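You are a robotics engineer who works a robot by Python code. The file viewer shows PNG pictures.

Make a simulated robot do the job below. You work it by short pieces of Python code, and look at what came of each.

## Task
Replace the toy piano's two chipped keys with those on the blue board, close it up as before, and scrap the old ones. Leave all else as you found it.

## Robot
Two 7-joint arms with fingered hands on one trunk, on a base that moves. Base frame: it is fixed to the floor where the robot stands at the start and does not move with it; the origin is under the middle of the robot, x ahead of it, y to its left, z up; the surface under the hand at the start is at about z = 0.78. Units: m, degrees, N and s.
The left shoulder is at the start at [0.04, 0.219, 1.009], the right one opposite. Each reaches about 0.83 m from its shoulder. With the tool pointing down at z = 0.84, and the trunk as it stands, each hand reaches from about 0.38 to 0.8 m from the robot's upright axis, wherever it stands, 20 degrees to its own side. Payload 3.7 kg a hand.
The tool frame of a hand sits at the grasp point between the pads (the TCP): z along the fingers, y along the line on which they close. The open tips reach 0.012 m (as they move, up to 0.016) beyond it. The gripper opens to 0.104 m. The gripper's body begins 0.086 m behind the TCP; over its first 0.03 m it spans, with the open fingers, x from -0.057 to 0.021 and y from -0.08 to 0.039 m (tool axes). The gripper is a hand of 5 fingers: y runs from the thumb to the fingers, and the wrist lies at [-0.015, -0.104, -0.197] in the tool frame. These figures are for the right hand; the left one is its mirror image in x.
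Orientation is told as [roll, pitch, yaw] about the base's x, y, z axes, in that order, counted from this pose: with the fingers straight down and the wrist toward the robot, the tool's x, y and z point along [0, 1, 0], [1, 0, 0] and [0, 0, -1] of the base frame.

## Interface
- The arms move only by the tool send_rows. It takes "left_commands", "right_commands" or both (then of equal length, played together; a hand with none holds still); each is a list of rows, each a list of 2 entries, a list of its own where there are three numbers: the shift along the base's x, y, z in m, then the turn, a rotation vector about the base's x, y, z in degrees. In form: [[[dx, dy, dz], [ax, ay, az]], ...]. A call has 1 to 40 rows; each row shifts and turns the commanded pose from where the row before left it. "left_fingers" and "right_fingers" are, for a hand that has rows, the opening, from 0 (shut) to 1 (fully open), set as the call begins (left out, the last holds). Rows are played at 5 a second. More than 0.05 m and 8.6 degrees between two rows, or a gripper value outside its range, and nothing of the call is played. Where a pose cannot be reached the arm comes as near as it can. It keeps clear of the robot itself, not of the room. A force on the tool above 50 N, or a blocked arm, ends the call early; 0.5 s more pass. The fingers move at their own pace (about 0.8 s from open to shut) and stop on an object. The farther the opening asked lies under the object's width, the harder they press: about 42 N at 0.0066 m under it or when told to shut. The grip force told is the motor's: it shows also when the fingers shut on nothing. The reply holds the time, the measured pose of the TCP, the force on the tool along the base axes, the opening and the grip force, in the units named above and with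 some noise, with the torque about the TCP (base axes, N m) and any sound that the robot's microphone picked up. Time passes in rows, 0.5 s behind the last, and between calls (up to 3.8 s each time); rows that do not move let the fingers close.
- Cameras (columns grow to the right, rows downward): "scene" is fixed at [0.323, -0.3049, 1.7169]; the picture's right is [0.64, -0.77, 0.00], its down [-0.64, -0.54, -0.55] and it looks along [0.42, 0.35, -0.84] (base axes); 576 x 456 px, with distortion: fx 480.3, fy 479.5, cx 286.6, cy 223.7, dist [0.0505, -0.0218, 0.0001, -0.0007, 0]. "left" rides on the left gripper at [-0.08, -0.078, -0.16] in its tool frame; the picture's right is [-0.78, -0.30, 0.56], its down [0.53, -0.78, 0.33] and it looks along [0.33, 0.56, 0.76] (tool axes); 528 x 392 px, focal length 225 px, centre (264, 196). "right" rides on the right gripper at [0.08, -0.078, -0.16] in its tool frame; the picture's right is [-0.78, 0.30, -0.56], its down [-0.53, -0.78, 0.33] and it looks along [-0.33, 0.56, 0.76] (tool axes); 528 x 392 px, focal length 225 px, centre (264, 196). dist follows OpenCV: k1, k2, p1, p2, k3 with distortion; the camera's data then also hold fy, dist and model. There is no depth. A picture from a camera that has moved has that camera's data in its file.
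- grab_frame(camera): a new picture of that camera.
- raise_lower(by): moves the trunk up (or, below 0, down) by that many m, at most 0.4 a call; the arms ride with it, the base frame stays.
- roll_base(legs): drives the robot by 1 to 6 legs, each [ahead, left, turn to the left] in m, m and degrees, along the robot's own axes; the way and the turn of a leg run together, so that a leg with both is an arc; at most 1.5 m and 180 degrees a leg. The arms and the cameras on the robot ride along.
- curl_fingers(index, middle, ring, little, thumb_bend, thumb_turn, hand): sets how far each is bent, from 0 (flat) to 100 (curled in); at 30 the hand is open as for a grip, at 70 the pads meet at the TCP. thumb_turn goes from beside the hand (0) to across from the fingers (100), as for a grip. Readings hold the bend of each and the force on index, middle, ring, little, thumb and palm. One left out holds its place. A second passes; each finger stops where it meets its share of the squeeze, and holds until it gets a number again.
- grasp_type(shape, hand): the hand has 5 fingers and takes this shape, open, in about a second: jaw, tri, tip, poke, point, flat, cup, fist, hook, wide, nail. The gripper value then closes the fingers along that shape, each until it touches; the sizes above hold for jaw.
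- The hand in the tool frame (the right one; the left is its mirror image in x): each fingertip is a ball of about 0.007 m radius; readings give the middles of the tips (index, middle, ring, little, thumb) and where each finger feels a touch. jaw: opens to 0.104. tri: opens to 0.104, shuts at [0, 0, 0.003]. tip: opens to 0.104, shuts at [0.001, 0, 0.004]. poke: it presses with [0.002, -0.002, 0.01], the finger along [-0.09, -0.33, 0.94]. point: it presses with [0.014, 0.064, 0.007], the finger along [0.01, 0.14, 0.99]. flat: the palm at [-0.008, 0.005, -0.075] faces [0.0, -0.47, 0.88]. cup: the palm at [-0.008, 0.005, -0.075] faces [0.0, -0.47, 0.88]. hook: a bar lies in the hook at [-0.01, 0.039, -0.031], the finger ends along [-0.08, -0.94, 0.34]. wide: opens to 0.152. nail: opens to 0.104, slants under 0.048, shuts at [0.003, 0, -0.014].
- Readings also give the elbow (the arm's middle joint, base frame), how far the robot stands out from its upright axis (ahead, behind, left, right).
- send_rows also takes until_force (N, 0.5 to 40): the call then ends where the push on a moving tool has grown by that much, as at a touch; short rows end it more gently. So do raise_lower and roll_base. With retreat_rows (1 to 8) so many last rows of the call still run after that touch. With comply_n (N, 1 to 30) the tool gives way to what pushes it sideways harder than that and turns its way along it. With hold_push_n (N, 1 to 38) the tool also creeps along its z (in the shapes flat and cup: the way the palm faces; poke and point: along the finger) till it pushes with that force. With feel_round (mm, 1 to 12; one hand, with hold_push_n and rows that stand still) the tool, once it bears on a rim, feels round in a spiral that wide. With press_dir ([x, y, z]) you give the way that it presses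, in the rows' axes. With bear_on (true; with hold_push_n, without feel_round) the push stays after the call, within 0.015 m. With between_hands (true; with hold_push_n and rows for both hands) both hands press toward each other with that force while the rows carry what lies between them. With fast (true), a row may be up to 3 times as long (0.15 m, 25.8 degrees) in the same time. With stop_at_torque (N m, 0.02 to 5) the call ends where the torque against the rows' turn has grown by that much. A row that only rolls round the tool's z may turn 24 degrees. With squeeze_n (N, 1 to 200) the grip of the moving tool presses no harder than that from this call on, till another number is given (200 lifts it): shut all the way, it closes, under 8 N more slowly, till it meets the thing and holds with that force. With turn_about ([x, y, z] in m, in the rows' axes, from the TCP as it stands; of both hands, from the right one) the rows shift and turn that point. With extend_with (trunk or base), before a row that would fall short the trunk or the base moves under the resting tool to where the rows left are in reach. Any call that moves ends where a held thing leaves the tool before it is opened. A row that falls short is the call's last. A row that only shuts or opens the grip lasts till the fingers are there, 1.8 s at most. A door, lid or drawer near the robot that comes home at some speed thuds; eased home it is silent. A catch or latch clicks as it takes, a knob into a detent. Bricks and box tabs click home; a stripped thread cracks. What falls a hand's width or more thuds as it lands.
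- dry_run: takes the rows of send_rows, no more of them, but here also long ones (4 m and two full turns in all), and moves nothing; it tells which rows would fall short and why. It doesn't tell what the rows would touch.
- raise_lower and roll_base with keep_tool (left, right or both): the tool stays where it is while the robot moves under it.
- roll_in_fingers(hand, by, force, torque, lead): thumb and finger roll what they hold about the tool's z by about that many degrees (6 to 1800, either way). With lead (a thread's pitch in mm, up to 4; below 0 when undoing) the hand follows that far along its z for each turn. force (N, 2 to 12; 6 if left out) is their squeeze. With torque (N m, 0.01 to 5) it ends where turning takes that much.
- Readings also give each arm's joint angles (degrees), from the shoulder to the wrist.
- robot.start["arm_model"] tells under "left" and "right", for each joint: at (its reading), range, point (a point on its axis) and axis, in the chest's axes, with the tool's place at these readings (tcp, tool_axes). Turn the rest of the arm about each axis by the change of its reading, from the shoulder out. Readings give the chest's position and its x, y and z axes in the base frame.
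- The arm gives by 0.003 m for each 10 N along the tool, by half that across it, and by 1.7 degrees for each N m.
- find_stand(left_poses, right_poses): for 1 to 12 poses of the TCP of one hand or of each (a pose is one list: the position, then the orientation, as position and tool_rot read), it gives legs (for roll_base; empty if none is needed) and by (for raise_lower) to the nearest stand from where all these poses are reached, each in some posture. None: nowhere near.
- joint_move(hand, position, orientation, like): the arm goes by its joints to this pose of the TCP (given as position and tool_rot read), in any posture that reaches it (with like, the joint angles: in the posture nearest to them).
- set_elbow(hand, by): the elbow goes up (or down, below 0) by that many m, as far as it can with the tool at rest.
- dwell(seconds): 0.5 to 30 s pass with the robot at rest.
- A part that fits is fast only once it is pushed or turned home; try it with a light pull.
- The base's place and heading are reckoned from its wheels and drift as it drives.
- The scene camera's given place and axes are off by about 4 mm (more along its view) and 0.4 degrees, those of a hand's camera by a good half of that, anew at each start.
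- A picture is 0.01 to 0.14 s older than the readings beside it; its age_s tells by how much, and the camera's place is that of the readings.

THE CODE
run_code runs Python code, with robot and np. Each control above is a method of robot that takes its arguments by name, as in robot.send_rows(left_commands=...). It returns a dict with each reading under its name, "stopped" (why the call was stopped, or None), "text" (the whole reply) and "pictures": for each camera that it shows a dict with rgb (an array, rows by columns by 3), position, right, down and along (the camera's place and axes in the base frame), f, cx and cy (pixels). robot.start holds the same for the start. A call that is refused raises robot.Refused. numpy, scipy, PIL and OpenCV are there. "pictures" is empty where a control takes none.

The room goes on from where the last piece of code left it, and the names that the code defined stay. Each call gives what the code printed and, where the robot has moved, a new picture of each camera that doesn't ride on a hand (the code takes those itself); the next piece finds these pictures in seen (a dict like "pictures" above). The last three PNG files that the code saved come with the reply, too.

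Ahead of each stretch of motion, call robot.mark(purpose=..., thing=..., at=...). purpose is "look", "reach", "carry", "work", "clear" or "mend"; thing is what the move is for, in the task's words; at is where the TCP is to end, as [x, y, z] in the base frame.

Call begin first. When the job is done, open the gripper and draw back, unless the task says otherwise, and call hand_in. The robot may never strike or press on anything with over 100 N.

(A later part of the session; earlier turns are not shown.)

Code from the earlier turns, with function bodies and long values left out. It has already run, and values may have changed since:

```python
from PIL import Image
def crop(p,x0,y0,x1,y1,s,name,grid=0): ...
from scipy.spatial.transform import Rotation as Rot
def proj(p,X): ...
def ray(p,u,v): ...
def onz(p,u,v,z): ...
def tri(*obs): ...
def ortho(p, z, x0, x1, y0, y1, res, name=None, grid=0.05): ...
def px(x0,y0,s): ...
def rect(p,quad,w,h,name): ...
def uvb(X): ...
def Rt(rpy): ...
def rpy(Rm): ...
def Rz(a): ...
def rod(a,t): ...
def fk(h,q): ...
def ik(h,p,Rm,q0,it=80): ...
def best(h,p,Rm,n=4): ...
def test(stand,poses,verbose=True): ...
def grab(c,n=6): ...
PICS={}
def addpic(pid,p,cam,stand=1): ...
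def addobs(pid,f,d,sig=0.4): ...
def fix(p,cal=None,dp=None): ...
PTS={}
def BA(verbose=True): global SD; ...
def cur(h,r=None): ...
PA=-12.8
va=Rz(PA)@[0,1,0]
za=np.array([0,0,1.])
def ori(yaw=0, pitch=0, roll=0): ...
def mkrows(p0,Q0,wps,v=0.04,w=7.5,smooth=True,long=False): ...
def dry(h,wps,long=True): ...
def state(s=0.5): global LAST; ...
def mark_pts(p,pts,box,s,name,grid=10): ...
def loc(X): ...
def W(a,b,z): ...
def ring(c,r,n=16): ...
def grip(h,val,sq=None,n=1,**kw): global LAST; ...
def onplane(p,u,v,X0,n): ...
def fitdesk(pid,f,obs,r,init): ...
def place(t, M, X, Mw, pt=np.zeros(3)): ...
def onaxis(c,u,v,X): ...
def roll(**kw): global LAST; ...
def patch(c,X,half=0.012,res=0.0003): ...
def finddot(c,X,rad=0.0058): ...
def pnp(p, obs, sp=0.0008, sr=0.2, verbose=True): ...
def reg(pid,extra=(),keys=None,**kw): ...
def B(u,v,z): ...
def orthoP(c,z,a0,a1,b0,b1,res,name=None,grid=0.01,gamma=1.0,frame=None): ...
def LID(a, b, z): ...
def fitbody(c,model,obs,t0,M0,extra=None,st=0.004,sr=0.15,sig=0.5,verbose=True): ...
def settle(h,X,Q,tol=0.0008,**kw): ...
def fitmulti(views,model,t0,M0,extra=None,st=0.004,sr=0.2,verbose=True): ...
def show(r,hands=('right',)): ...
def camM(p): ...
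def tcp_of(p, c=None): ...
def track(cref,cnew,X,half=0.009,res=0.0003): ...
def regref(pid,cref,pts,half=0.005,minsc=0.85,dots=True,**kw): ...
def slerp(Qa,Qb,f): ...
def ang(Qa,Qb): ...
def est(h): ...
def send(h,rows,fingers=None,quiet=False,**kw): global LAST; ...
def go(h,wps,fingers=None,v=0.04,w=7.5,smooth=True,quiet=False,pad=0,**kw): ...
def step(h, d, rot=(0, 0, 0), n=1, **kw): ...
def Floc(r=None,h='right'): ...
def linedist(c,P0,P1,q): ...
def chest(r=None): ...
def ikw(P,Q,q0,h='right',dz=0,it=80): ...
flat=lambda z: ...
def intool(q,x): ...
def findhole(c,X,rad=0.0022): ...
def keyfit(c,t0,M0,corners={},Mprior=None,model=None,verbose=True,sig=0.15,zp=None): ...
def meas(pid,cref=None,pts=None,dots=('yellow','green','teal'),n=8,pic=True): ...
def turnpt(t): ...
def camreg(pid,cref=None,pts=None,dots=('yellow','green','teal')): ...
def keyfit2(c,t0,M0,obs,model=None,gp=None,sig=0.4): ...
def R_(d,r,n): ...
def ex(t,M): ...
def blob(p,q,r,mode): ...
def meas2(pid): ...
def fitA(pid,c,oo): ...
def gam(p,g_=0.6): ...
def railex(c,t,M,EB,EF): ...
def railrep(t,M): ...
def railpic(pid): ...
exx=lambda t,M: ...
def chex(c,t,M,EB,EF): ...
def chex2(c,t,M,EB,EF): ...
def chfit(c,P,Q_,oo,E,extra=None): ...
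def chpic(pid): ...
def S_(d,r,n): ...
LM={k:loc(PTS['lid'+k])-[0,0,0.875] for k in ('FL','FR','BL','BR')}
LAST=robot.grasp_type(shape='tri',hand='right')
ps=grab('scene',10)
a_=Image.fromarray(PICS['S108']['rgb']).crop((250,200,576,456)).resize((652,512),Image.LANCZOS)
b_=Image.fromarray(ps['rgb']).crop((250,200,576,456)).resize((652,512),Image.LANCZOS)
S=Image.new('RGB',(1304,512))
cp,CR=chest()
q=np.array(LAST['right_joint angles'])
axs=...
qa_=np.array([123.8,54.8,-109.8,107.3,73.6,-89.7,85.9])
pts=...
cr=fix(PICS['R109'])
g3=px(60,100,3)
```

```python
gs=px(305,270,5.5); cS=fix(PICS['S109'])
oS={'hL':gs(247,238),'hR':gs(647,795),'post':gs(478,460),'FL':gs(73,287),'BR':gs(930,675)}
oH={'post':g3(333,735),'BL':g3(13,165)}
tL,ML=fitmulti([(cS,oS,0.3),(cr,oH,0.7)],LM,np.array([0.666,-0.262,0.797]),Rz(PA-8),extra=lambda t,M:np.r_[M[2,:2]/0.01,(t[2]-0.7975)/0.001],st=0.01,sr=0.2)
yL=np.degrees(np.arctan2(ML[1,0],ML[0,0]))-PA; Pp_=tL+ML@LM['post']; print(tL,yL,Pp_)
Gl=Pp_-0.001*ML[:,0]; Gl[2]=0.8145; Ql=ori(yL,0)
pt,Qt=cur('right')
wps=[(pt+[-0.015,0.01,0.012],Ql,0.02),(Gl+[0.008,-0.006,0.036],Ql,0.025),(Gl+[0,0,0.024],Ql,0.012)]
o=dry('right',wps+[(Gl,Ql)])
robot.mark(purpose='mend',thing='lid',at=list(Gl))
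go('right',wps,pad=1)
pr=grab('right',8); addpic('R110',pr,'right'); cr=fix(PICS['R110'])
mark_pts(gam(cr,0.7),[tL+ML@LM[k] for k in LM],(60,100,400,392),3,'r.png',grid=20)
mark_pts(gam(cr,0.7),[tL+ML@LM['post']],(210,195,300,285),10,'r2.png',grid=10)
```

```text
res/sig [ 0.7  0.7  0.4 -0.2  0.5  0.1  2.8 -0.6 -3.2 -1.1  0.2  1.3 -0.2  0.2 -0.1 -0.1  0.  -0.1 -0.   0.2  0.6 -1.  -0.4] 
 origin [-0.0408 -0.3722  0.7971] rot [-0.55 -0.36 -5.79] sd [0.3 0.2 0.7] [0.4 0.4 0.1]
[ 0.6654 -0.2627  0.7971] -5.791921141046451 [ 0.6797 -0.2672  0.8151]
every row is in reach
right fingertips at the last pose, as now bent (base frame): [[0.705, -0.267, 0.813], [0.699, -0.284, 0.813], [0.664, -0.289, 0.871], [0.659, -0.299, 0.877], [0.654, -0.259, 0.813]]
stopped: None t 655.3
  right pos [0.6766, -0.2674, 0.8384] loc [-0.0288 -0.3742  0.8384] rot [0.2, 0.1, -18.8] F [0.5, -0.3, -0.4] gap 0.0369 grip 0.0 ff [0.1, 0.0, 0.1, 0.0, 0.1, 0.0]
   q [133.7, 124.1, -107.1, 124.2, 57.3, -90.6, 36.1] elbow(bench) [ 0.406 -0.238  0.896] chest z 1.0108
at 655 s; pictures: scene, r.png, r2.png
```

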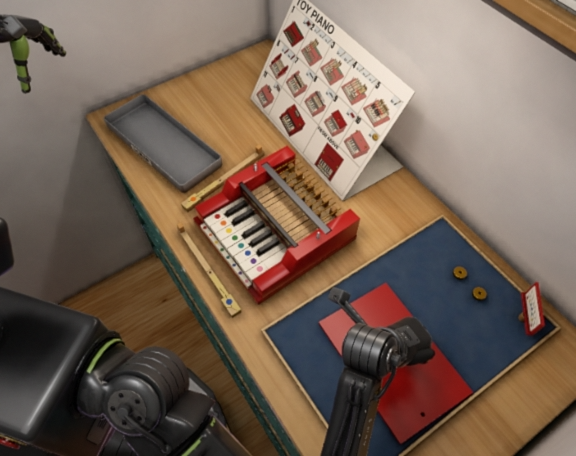

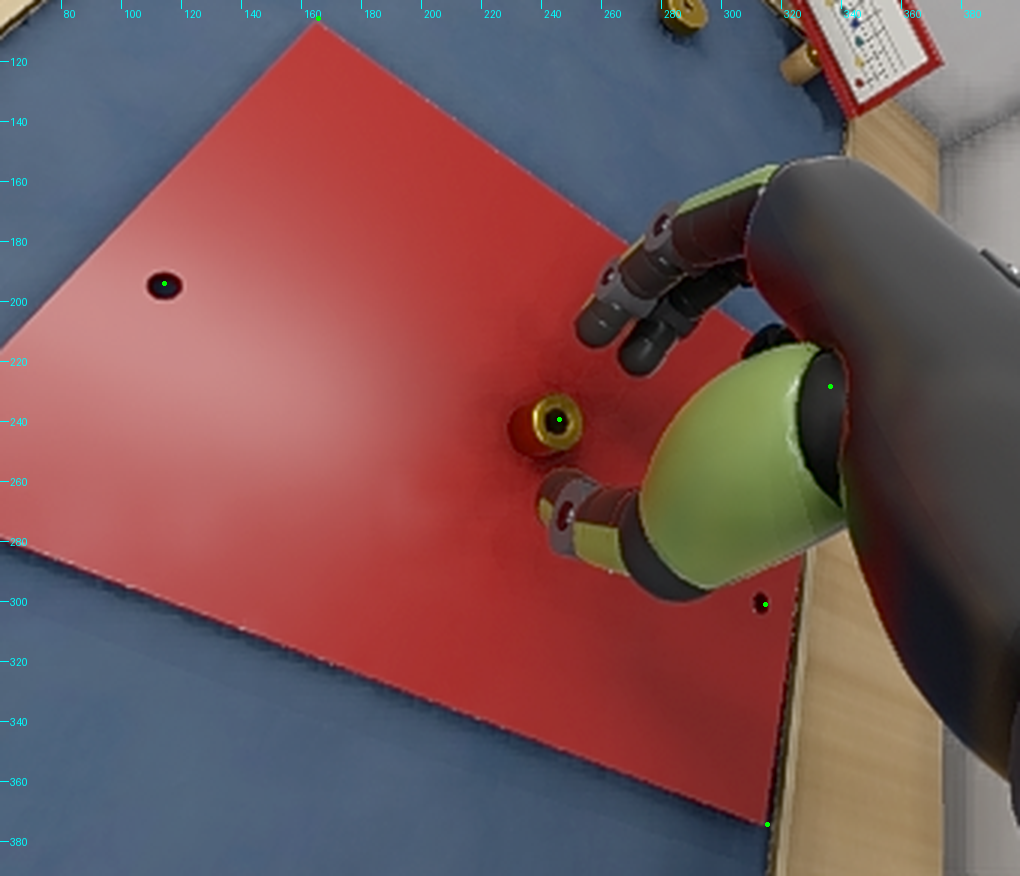

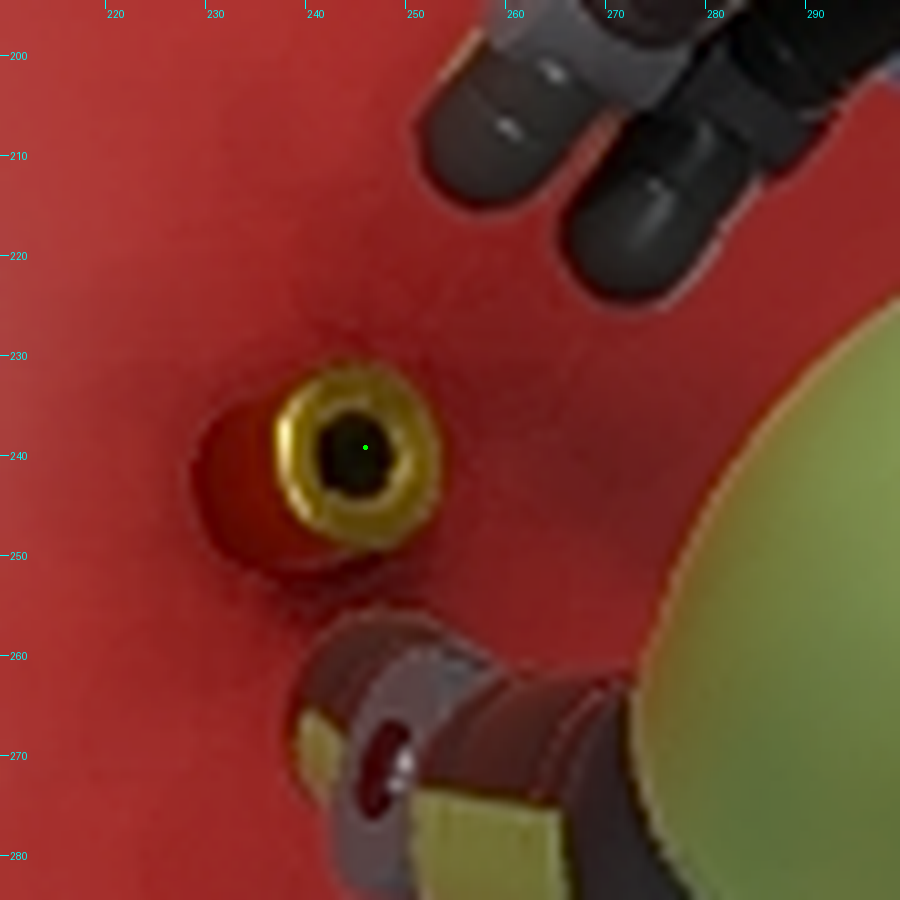

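```python
g10=px(210,195,10)
oH={'post':g10(358,456),'hL':g3(165,286),'hR':g3(761,603),'BL':g3(318,22),'FR':g3(768,826)}
t,M=fitmulti([(cr,oH,0.4)],LM,tL,ML,extra=lambda t,M:np.r_[M[2,:2]/0.007,(t[2]-0.797)/0.001],st=0.003,sr=0.02)
P,Q_=tcp_of(PICS['R110']); Pp_=t+M@LM['post']; Gl=Pp_-0.001*M[:,0]-0.0008*M[:,1]-0.001*za; d=Gl-P; print(d)
rows=[[[float(x) for x in (np.r_[d[:2],0]*0.5-0.006*za)],[0,0,0]]]*2+[[[0,0,float((d[2]+0.012)/3)],[0,0,0]]]*3
send('right',rows,until_force=3)
grip('right',0.0,sq=15,n=3)
pr=grab('right',6); addpic('R111',pr,'right')
pt,Qt=cur('right'); ff=LAST['right_finger forces']
robot.mark(purpose='carry',thing='lid',at=list(W(0.0145,0,0.8925)))
if min(ff[0],ff[1])>3.5:
    go('right',[(pt+[0,0,0.012],None,0.005),(pt+[0,0,0.04],None,0.012)],pad=2)
pr=grab('right',8); addpic('R112',pr,'right')
crop(gam(PICS['R111'],0.7),60,60,400,392,3,'r0.png',grid=20)
crop(gam(pr,0.7),60,60,400,392,3,'r.png',grid=20)
```

```text
res/sig [ 1.3 -0.7 -0.6 -0.   1.5  2.2 -0.2  0.2 -1.2 -0.9 -0.2 -0.1 -0.3  0.4  0.4  0.1 -0.6 -0.6 -0.8] 
 origin [-0.0413 -0.3725  0.7962] rot [-0.25  0.23 -5.69] sd [0.2 0.2 0.4] [0.3 0.3 0.1]
[ 0.0025 -0.0008 -0.0261]
stopped: None t 656.9
  right pos [0.6803, -0.2681, 0.8128] loc [-0.0251 -0.3741  0.8128] rot [0.2, 0.2, -18.7] F [0.5, -0.5, -0.3] gap 0.0369 grip 0.0 ff [0.0, 0.0, 0.1, 0.1, 0.0, 0.0]
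   q [132.2, 125.6, -111.0, 123.8, 54.7, -85.8, 36.9] elbow(bench) [ 0.396 -0.236  0.89 ] chest z 1.0108
stopped: None t 658.8
  right pos [0.6801, -0.2679, 0.8128] loc [-0.0253 -0.374   0.8128] rot [0.2, 0.2, -18.7] F [-0.08, -0.09, 0.09] gap 0.0115 grip 10.3 ff [2.6, 2.1, 0.0, 0.1, 5.2, 0.0]
   q [132.2, 125.6, -111.0, 123.8, 54.7, -85.8, 36.9] elbow(bench) [ 0.396 -0.236  0.89 ] chest z 1.0108
   touch [[0.0048, 0.0055, 0.0044], [-0.0051, 0.0075, 0.0048], None, None, [0.0001, -0.01, 0.0029]]
   tips [[0.0088, 0.0084, 0.0043], [-0.0092, 0.012, 0.0042], [-0.0253, -0.0074, -0.0575], [-0.036, -0.0082, -0.064], [-0.0006, -0.0156, 0.0037]]
at 659 s; pictures: scene, r0.png, r.png
```

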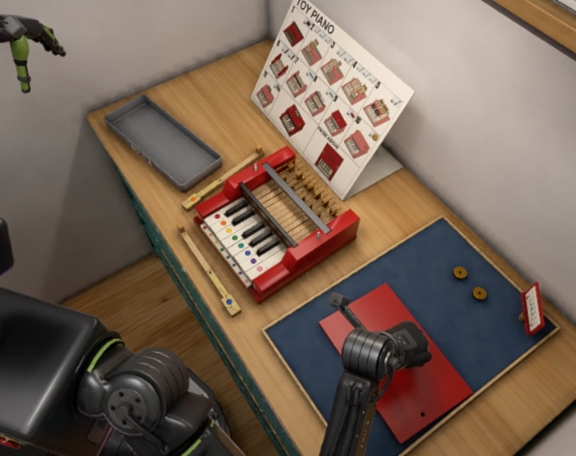

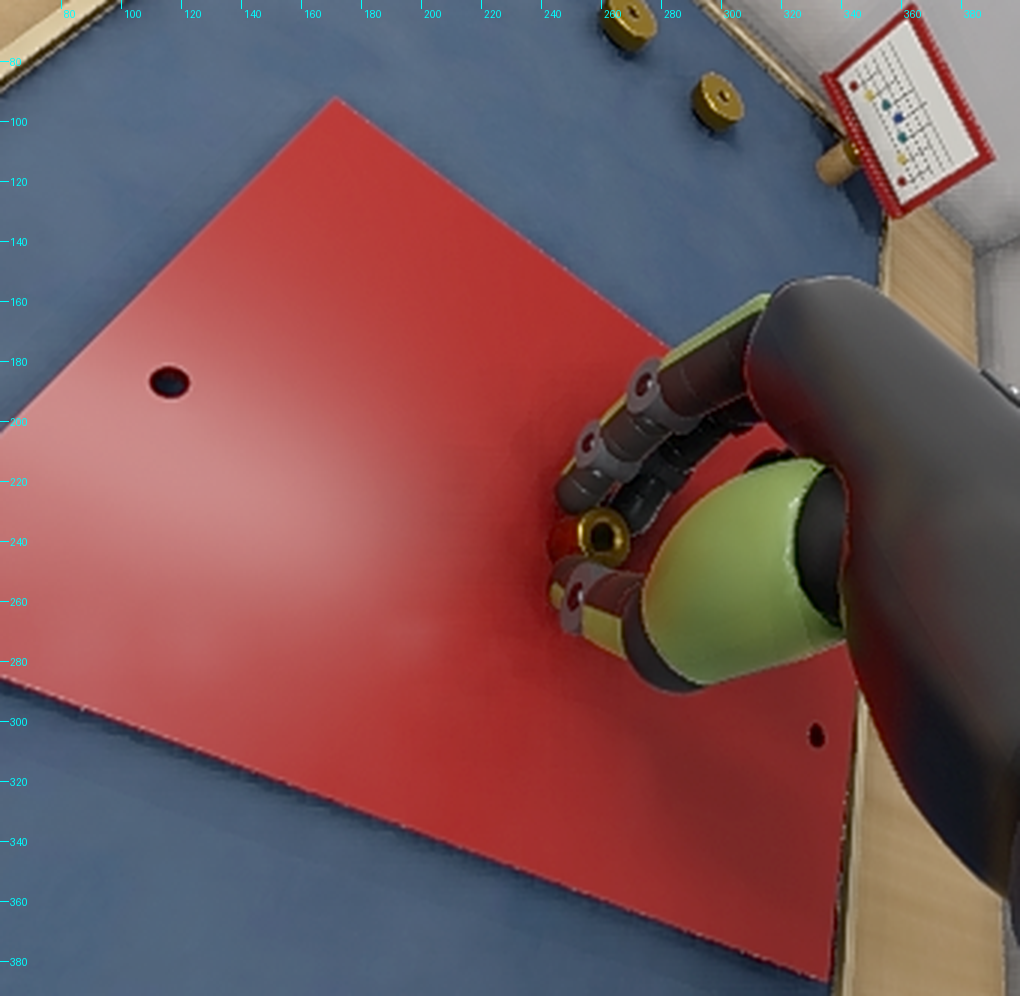

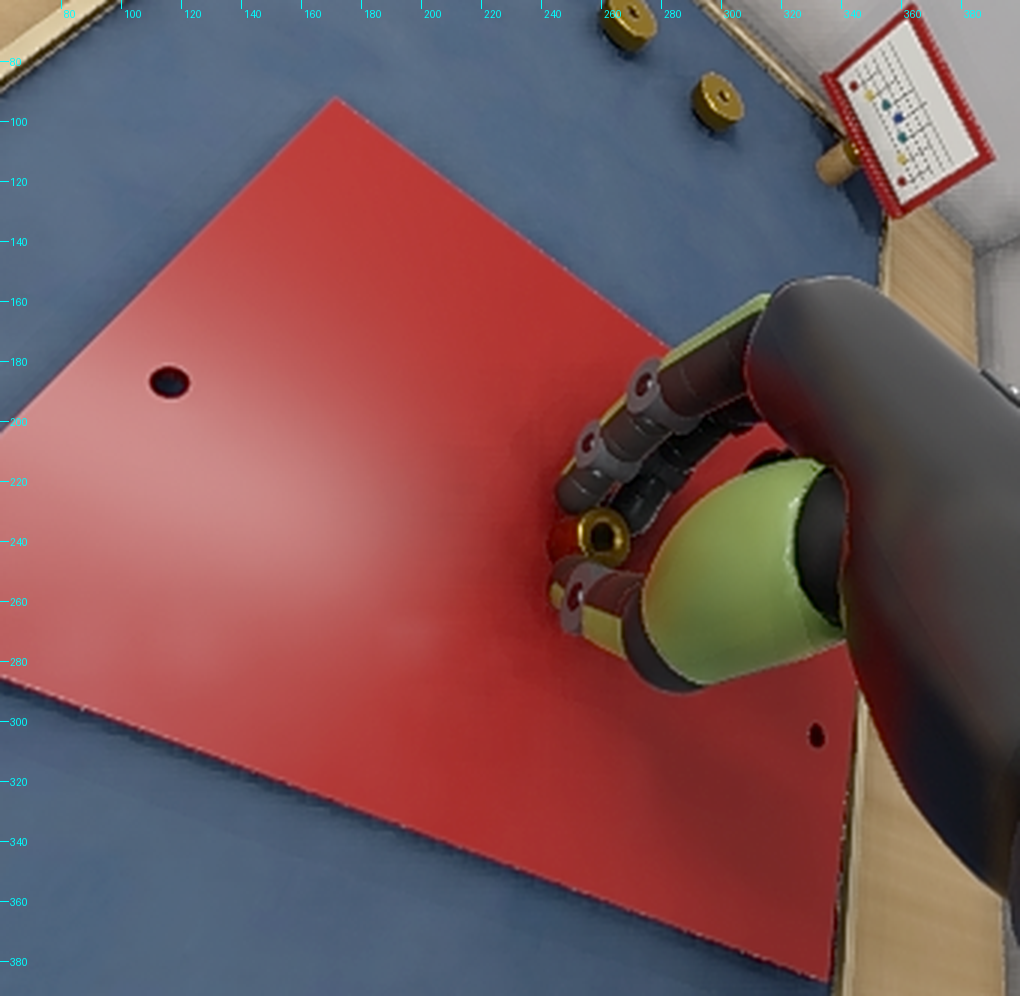

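```python
r=state(0.5); show(r); print(r['right_fingertips'])
```

```text
stopped: None t 659.3
  right pos [0.6803, -0.2681, 0.8124] loc [-0.0251 -0.3741  0.8124] rot [0.2, 0.2, -18.7] F [-0.15, 0.26, 0.38] gap 0.0128 grip 10.5 ff [4.8, 4.6, 0.2, 0.0, 8.0, 0.0]
   q [132.2, 125.6, -111.0, 123.8, 54.7, -85.7, 36.9] elbow(bench) [ 0.396 -0.236  0.89 ] chest z 1.0108
   touch [[0.0045, 0.0044, 0.0033], [-0.0059, 0.0077, 0.003], None, None, [-0.0007, -0.01, 0.0012]]
[[0.0082, 0.0081, 0.003], [-0.0087, 0.012, 0.0032], [-0.0252, -0.007, -0.0625], [-0.0367, -0.0064, -0.0684], [0.0003, -0.0155, 0.0026]]
at 659 s; pictures: scene
```

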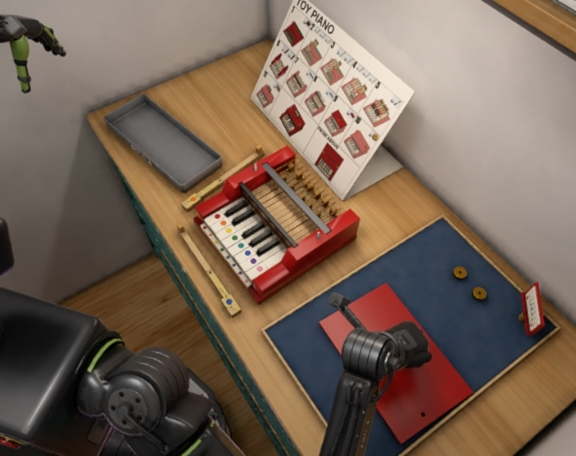

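```python
pt,Qt=cur('right')
go('right',[(pt+[0,0,0.012],None,0.004),(pt+[0,0,0.04],None,0.012)],pad=3)
print(LAST['right_fingertips'])
pr=grab('right',8); addpic('R113',pr,'right')
crop(gam(pr,0.7),60,60,400,392,3,'r.png',grid=20)
```

```text
stopped: None t 661.4
  right pos [0.6809, -0.2667, 0.8545] loc [-0.0248 -0.3726  0.8545] rot [0.2, 0.2, -18.7] F [0.09, 0.17, -2.09] gap 0.0113 grip 14.8 ff [6.4, 7.4, 0.1, 0.0, 11.3, 0.0]
   q [132.9, 121.8, -104.5, 123.3, 59.3, -92.1, 36.6] elbow(bench) [ 0.418 -0.238  0.905] chest z 1.0098
   touch [[0.0055, 0.0061, 0.0039], [-0.0054, 0.008, 0.0028], None, None, [-0.0006, -0.0102, 0.0017]]
[[0.0083, 0.0083, 0.0043], [-0.008, 0.0124, 0.0031], [-0.0249, -0.004, -0.0653], [-0.0371, -0.0046, -0.071], [-0.0018, -0.0155, 0.0019]]
at 661 s; pictures: scene, r.png
```

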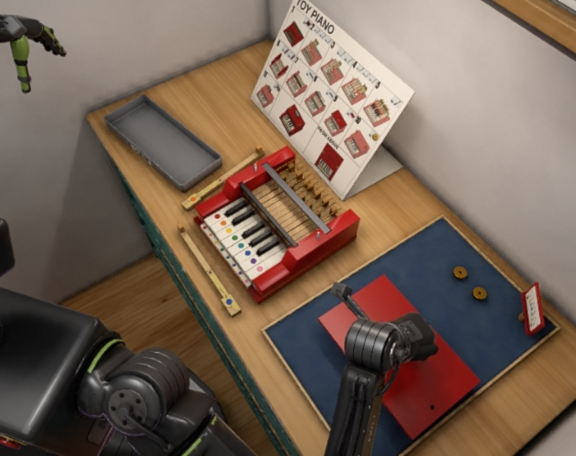

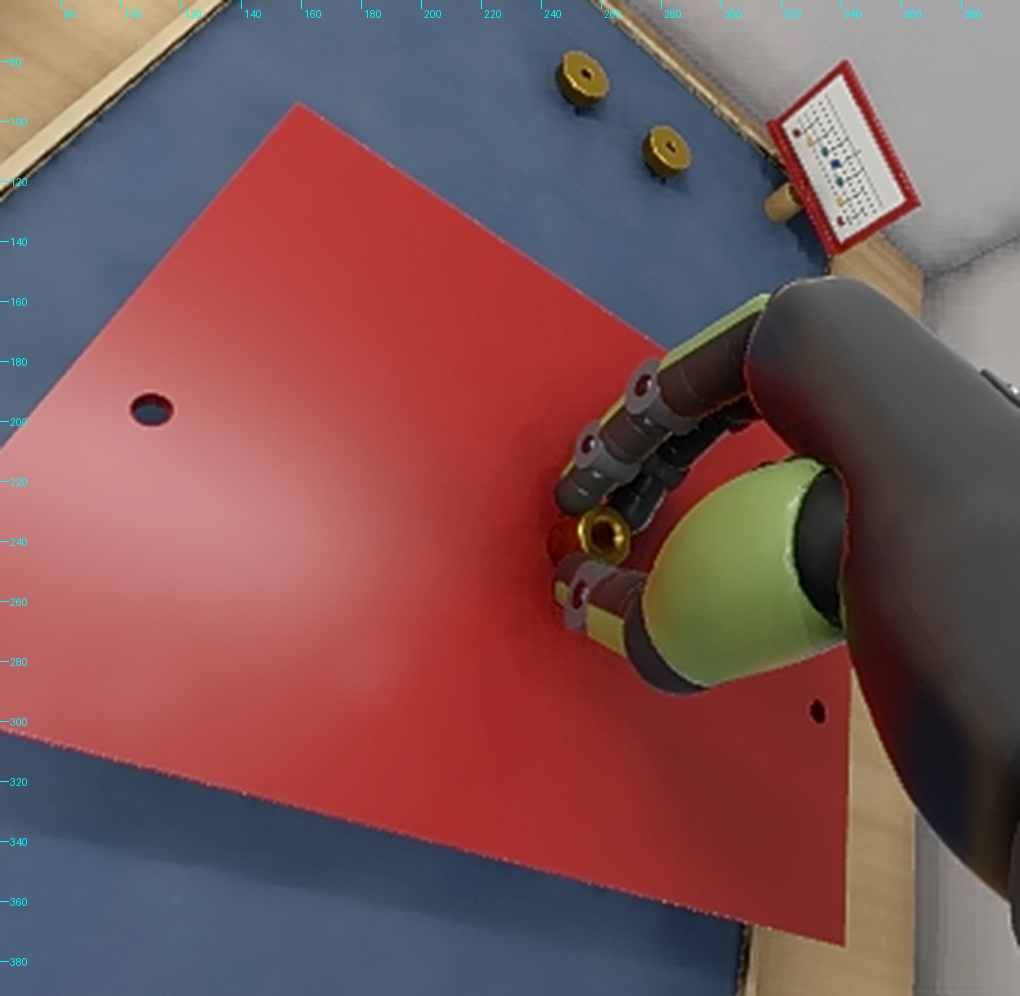

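```python
g3=px(60,60,3)
def lidfit(pid,c,oo,t0=None,M0=None):
    P,Q_=tcp_of(PICS[pid],c)
    M0=Q_@Ml; t0=P+Q_@tl; g0=t0+M0@(LM['post']-[0,0,0.004])
    t,M=fitmulti([(c,oo,0.35)],LM,t0,M0,extra=lambda t,M:(t+M@(LM['post']-[0,0,0.004])-g0)/0.001,st=0.006,sr=0.1)
    for k in ('hL','hR'): print(' ',k,'underside',loc(t+M@(LM[k]-[0,0,0.0075])).round(4))
    return t,M,P,Q_
P111,Q111=tcp_of(PICS['R111']); tl=Q111.T@(t-P111); Ml=Q111.T@M
t,M,P,Q_=lidfit('R113',fix(PICS['R113']),{'post':g3(603,536),'hL':g3(152,409),'hR':g3(818,711),'BL':g3(298,101),'FR':g3(846,946)})
tl=Q_.T@(t-P); Ml=Q_.T@M
Mw=Rz(PA)@Rot.from_euler('x',-0.8,degrees=True).as_matrix()
Pl,Ql=place(tl,Ml,W(0,0,0.886+0.0075+0.012),Mw); print(loc(Pl),rpy(Ql))
pt,Qt=cur('right')
wps=[(pt+[0.01,0.02,0.095],None,0.02),(Pl+0.035*za-0.03*va,Ql,0.025),(Pl+0.012*za,Ql,0.015),(Pl,Ql,0.006)]
o=dry('right',wps)
go('right',wps,pad=2)
pr=grab('right',10); addpic('R114',pr,'right'); ps=grab('scene',10); addpic('S114',ps,'scene')
crop(gam(pr,0.7),0,0,528,392,2,'r.png')
crop(ps,190,120,380,310,5,'s.png')
```

```text
res/sig [ 2.3 -1.7 -1.6  0.3  0.7  2.   0.6  0.8 -1.  -0.9 -0.  -0.   0.   0.3  0.2  0.8  0.4  0.5 -0.3] 
 origin [-0.0401 -0.3723  0.8367] rot [ 0.83  1.92 -1.48] sd [0.3 0.2 0.4] [0.5 0.4 0.1]
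  hL underside [-0.0374 -0.2598  0.8308]
  hR underside [-0.0434 -0.4845  0.8275]
[0.0137 0.0012 0.9232] [ -1.3348  -1.7529 -17.1303]
every row is in reach
right fingertips at the last pose, as now bent (base frame): [[0.811, 0.094, 0.917], [0.81, 0.077, 0.919], [0.788, 0.068, 0.987], [0.784, 0.057, 0.993], [0.787, 0.091, 0.919]]
stopped: None t 667.3
  right pos [0.8017, 0.0912, 0.9242] loc [0.0137 0.0032 0.9242] rot [-1.4, -2.0, -17.0] F [0.1, 0.15, -2.57] gap 0.0123 grip 15.3 ff [6.8, 7.9, 0.1, 0.0, 12.0, 0.0]
   q [118.8, 48.4, -107.2, 105.0, 70.4, -93.0, 91.8] elbow(bench) [ 0.627 -0.006  1.117] chest z 1.0092
   touch [[0.0057, 0.0051, 0.0039], [-0.0064, 0.0092, 0.003], None, None, [0.0003, -0.0089, 0.002]]
at 667 s; pictures: scene, r.png, s.png
```

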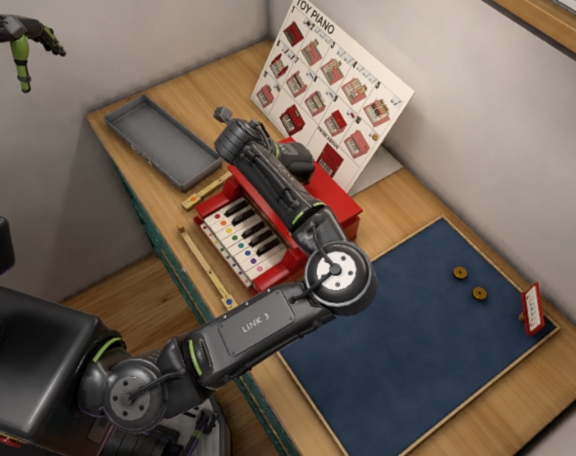

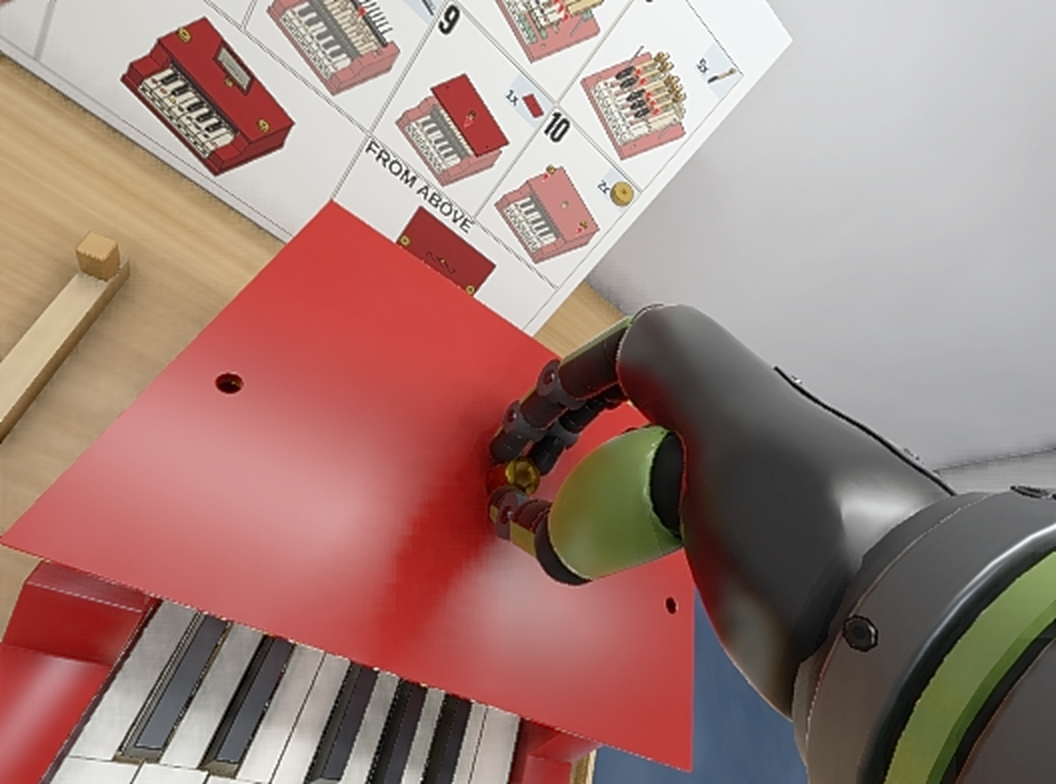

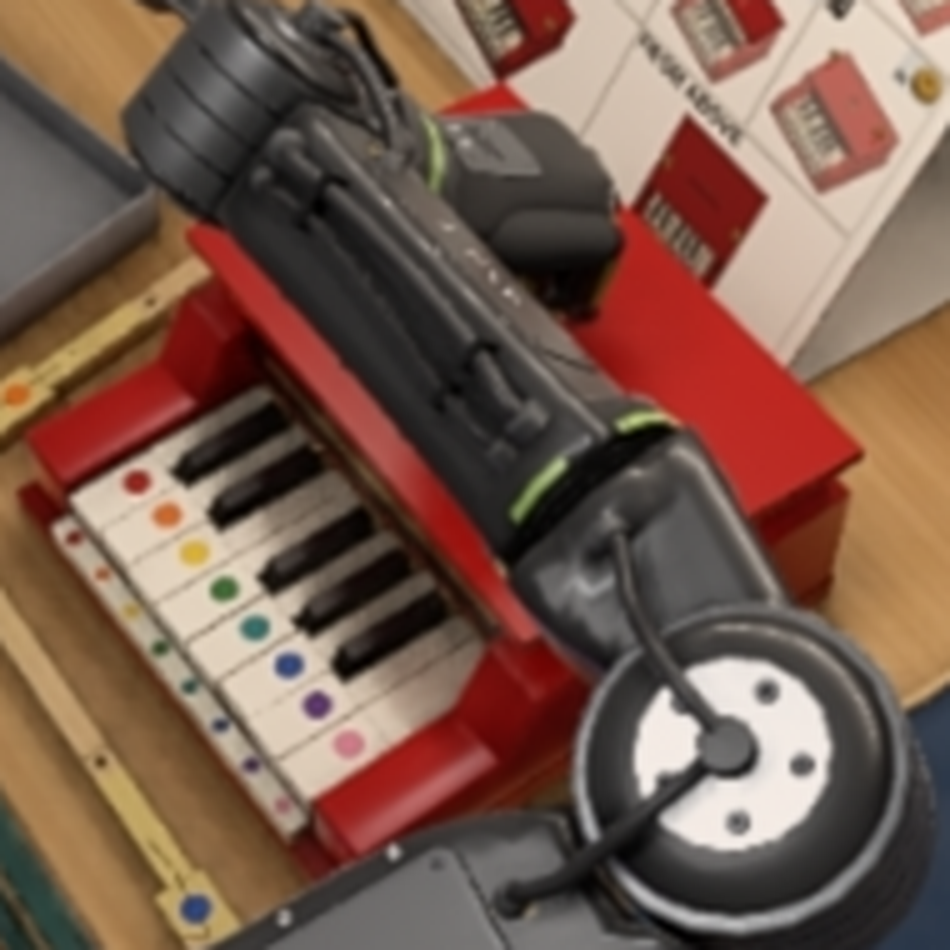

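```python
crop(PICS['R114'],0,0,528,392,2,'a.png')
crop(PICS['S114'],170,100,400,290,5,'b.png')
print([k for k in PICS])
```

```text
['S0', 'L0', 'R0', 'R1', 'L1', 'R2', 'Sx', 'R3', 'R4', 'R5', 'S5', 'R6', 'R7', 'R8', 'R9', 'R10', 'R11', 'R12', 'R13', 'R14', 'R15', 'R16', 'R17', 'R17b', 'R17c', 'R18', 'R18b', 'R19', 'R20', 'R21', 'R22', 'R23', 'S23', 'R24', 'R25', 'R26', 'R27', 'R28', 'R29', 'S29', 'R30', 'R31', 'R32', 'R33', 'R34', 'R35', 'S36', 'R36', 'R37', 'R38', 'S38', 'R39', 'R40', 'R41', 'R42', 'R43', 'R44', 'S44', 'S45', 'R45', 'S46', 'R46', 'S47', 'R47', 'S48', 'R48', 'S49', 'R49', 'R50', 'R51', 'S51', 'R52', 'S52', 'R53', 'S53', 'S54', 'R54', 'S55', 'R55', 'S56', 'R57', 'S57', 'R58', 'R59', 'R60', 'R61', 'S61', 'R62', 'R63', 'S63', 'R64', 'R65', 'R66', 'R67', 'S67', 'R68', 'R69', 'S70', 'R70', 'S71', 'R71', 'S72', 'R72', 'S73', 'R73', 'S74', 'R75', 'R76', 'R77', 'R78', 'R79', 'R80', 'R81', 'R82', 'R83', 'S83', 'R84', 'S84', 'R85', 'R86', 'R87', 'R88', 'S88', 'R89', 'R90', 'R91', 'R92', 'R93', 'R94', 'R95', 'R96', 'R97', 'R98', 'R99', 'R100', 'R101', 'R102', 'S102', 'R103', 'R104', 'R105', 'R106', 'R107', 'R108', 'S108', 'R109', 'S109', 'R110', 'R111', 'R112', 'R113', 'R114', 'S114']
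at 667 s; pictures: a.png, b.png
```

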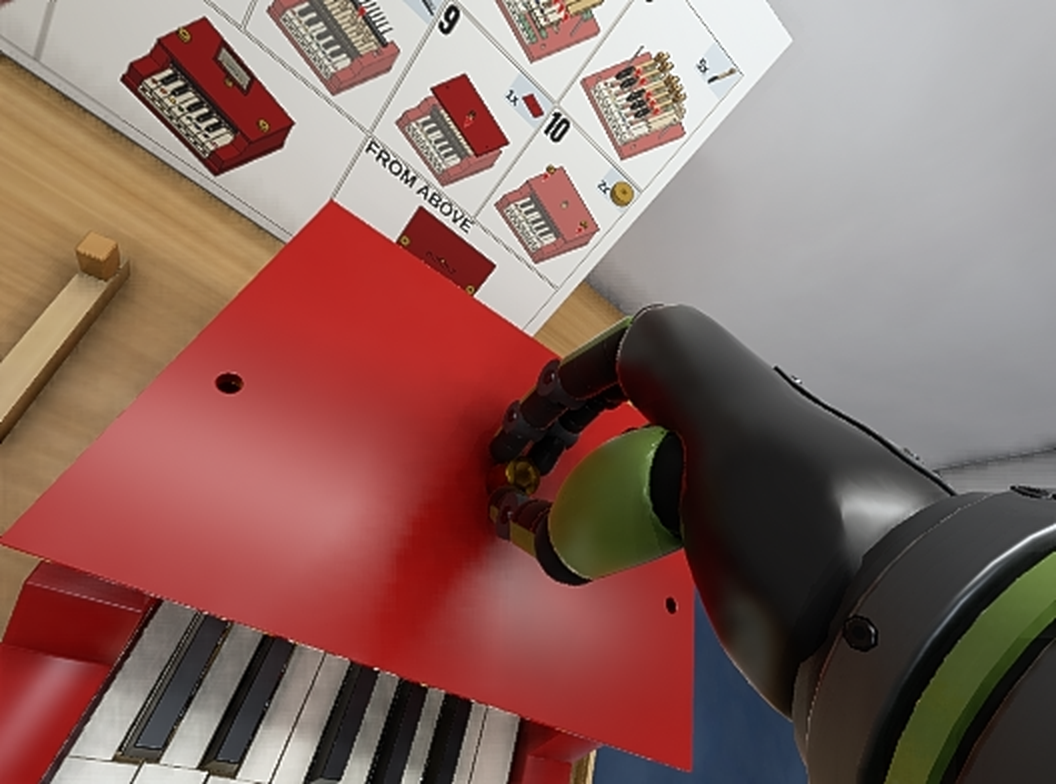

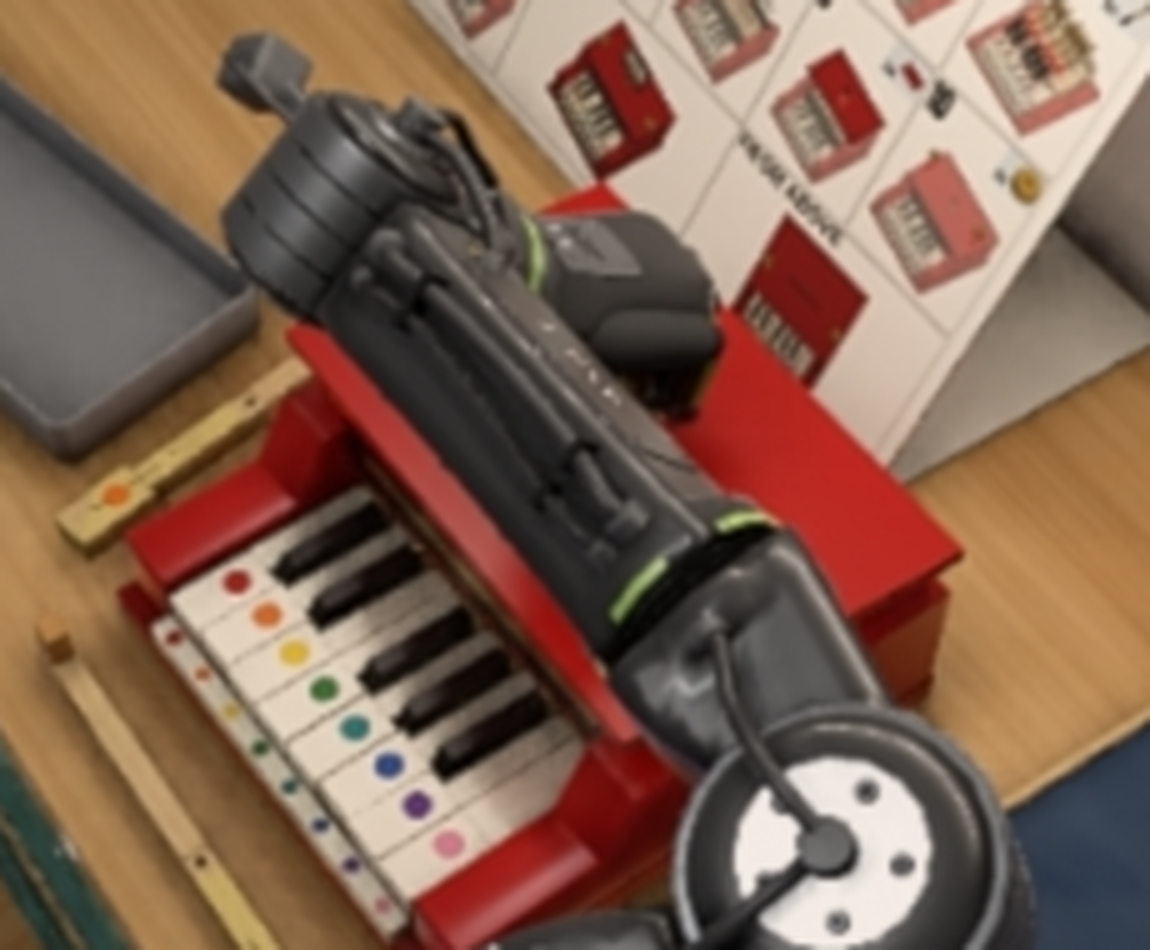

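```python
print({k:loc(v).round(4) for k,v in PTS.items() if isinstance(v,np.ndarray)})
for k in ['R19','R20','R21','R22','R23','R24','R25','R26','R27','R28','R29','R30','R88','R100','R101','R102','R103','R108','R109','R114']:
    P,Q=tcp_of(PICS[k]); print(k,loc(P).round(4),np.round(rpy(Q),1))
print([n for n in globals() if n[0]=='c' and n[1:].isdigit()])
f=px(0,0,2); c0=fix(PICS['R114'])
oo={'hL':blob(PICS['R114'],f(229,382),9,'dark'),'hR':blob(PICS['R114'],f(671,604),6,'dark'),'BL':np.array(f(333,199)),'FR':np.array(f(692,771))}
print(oo)
t,M,P,Q_=lidfit('R114',c0,oo)
```

```text
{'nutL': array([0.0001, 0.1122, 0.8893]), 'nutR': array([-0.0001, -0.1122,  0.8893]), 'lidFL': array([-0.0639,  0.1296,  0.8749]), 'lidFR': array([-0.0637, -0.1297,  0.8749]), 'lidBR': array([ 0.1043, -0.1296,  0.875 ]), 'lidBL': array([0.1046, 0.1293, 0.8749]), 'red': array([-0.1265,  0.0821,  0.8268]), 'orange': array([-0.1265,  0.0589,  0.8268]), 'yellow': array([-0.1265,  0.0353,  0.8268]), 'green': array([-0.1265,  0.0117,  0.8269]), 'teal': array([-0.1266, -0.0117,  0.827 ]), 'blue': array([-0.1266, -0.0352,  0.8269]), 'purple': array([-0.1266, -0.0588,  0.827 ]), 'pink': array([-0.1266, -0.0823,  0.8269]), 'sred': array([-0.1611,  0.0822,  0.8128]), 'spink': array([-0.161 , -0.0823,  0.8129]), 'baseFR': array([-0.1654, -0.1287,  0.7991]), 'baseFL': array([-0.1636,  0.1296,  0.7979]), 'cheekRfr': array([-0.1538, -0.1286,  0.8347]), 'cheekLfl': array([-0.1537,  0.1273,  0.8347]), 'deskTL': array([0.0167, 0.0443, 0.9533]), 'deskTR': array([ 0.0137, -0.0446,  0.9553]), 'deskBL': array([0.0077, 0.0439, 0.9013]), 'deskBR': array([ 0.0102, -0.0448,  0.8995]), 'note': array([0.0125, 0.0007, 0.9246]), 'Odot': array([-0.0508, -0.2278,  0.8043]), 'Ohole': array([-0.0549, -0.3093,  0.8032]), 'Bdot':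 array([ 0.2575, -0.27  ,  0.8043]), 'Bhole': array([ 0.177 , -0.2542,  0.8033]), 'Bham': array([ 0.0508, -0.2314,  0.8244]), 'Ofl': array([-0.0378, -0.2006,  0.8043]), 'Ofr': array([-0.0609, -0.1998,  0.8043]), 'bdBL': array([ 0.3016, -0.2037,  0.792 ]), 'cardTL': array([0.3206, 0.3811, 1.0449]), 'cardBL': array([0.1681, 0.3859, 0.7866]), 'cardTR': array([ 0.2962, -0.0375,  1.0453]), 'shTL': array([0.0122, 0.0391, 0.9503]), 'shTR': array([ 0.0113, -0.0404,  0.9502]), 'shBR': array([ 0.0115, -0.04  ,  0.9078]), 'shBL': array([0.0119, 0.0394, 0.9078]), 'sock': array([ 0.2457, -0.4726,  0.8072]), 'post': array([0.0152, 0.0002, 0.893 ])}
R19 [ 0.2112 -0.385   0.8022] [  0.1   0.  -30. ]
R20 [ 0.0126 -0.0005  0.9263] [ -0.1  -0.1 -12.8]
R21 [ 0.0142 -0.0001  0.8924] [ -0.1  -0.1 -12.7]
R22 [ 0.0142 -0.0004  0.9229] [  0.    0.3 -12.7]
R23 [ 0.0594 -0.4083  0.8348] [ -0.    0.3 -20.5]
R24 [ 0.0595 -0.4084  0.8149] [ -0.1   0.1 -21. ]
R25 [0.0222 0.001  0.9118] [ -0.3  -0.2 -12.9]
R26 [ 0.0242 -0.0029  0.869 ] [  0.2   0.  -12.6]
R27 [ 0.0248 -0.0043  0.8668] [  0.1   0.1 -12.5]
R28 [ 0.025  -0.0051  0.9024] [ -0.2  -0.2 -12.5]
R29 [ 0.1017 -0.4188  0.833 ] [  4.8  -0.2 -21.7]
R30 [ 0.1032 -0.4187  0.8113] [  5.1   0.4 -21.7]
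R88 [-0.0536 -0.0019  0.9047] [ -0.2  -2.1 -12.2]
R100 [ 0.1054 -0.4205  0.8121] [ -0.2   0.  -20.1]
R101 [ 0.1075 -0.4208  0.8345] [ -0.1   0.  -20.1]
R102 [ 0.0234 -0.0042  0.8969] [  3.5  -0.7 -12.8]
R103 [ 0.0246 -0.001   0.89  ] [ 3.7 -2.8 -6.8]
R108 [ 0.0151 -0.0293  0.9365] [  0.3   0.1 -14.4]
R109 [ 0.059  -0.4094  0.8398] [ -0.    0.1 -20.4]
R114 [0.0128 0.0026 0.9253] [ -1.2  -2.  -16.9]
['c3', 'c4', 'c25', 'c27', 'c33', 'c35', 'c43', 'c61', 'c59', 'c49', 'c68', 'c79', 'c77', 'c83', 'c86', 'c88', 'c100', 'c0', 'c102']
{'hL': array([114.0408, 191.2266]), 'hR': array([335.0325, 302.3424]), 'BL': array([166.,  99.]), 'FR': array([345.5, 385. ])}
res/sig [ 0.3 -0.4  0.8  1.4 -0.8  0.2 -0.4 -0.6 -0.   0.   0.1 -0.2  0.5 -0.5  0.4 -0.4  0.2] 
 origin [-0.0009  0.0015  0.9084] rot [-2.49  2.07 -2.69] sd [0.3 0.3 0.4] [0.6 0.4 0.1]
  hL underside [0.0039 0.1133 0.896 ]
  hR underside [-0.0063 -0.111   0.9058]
at 667 s; pictures: none, as the robot has not moved
```

```python
crop(PICS['R20'],0,0,528,392,2,'a.png')
crop(PICS['R22'],0,0,528,392,2,'b.png')
crop(PICS['R21'],0,0,528,392,2,'c.png')
```

```text
at 667 s; pictures: a.png, b.png, c.png
```

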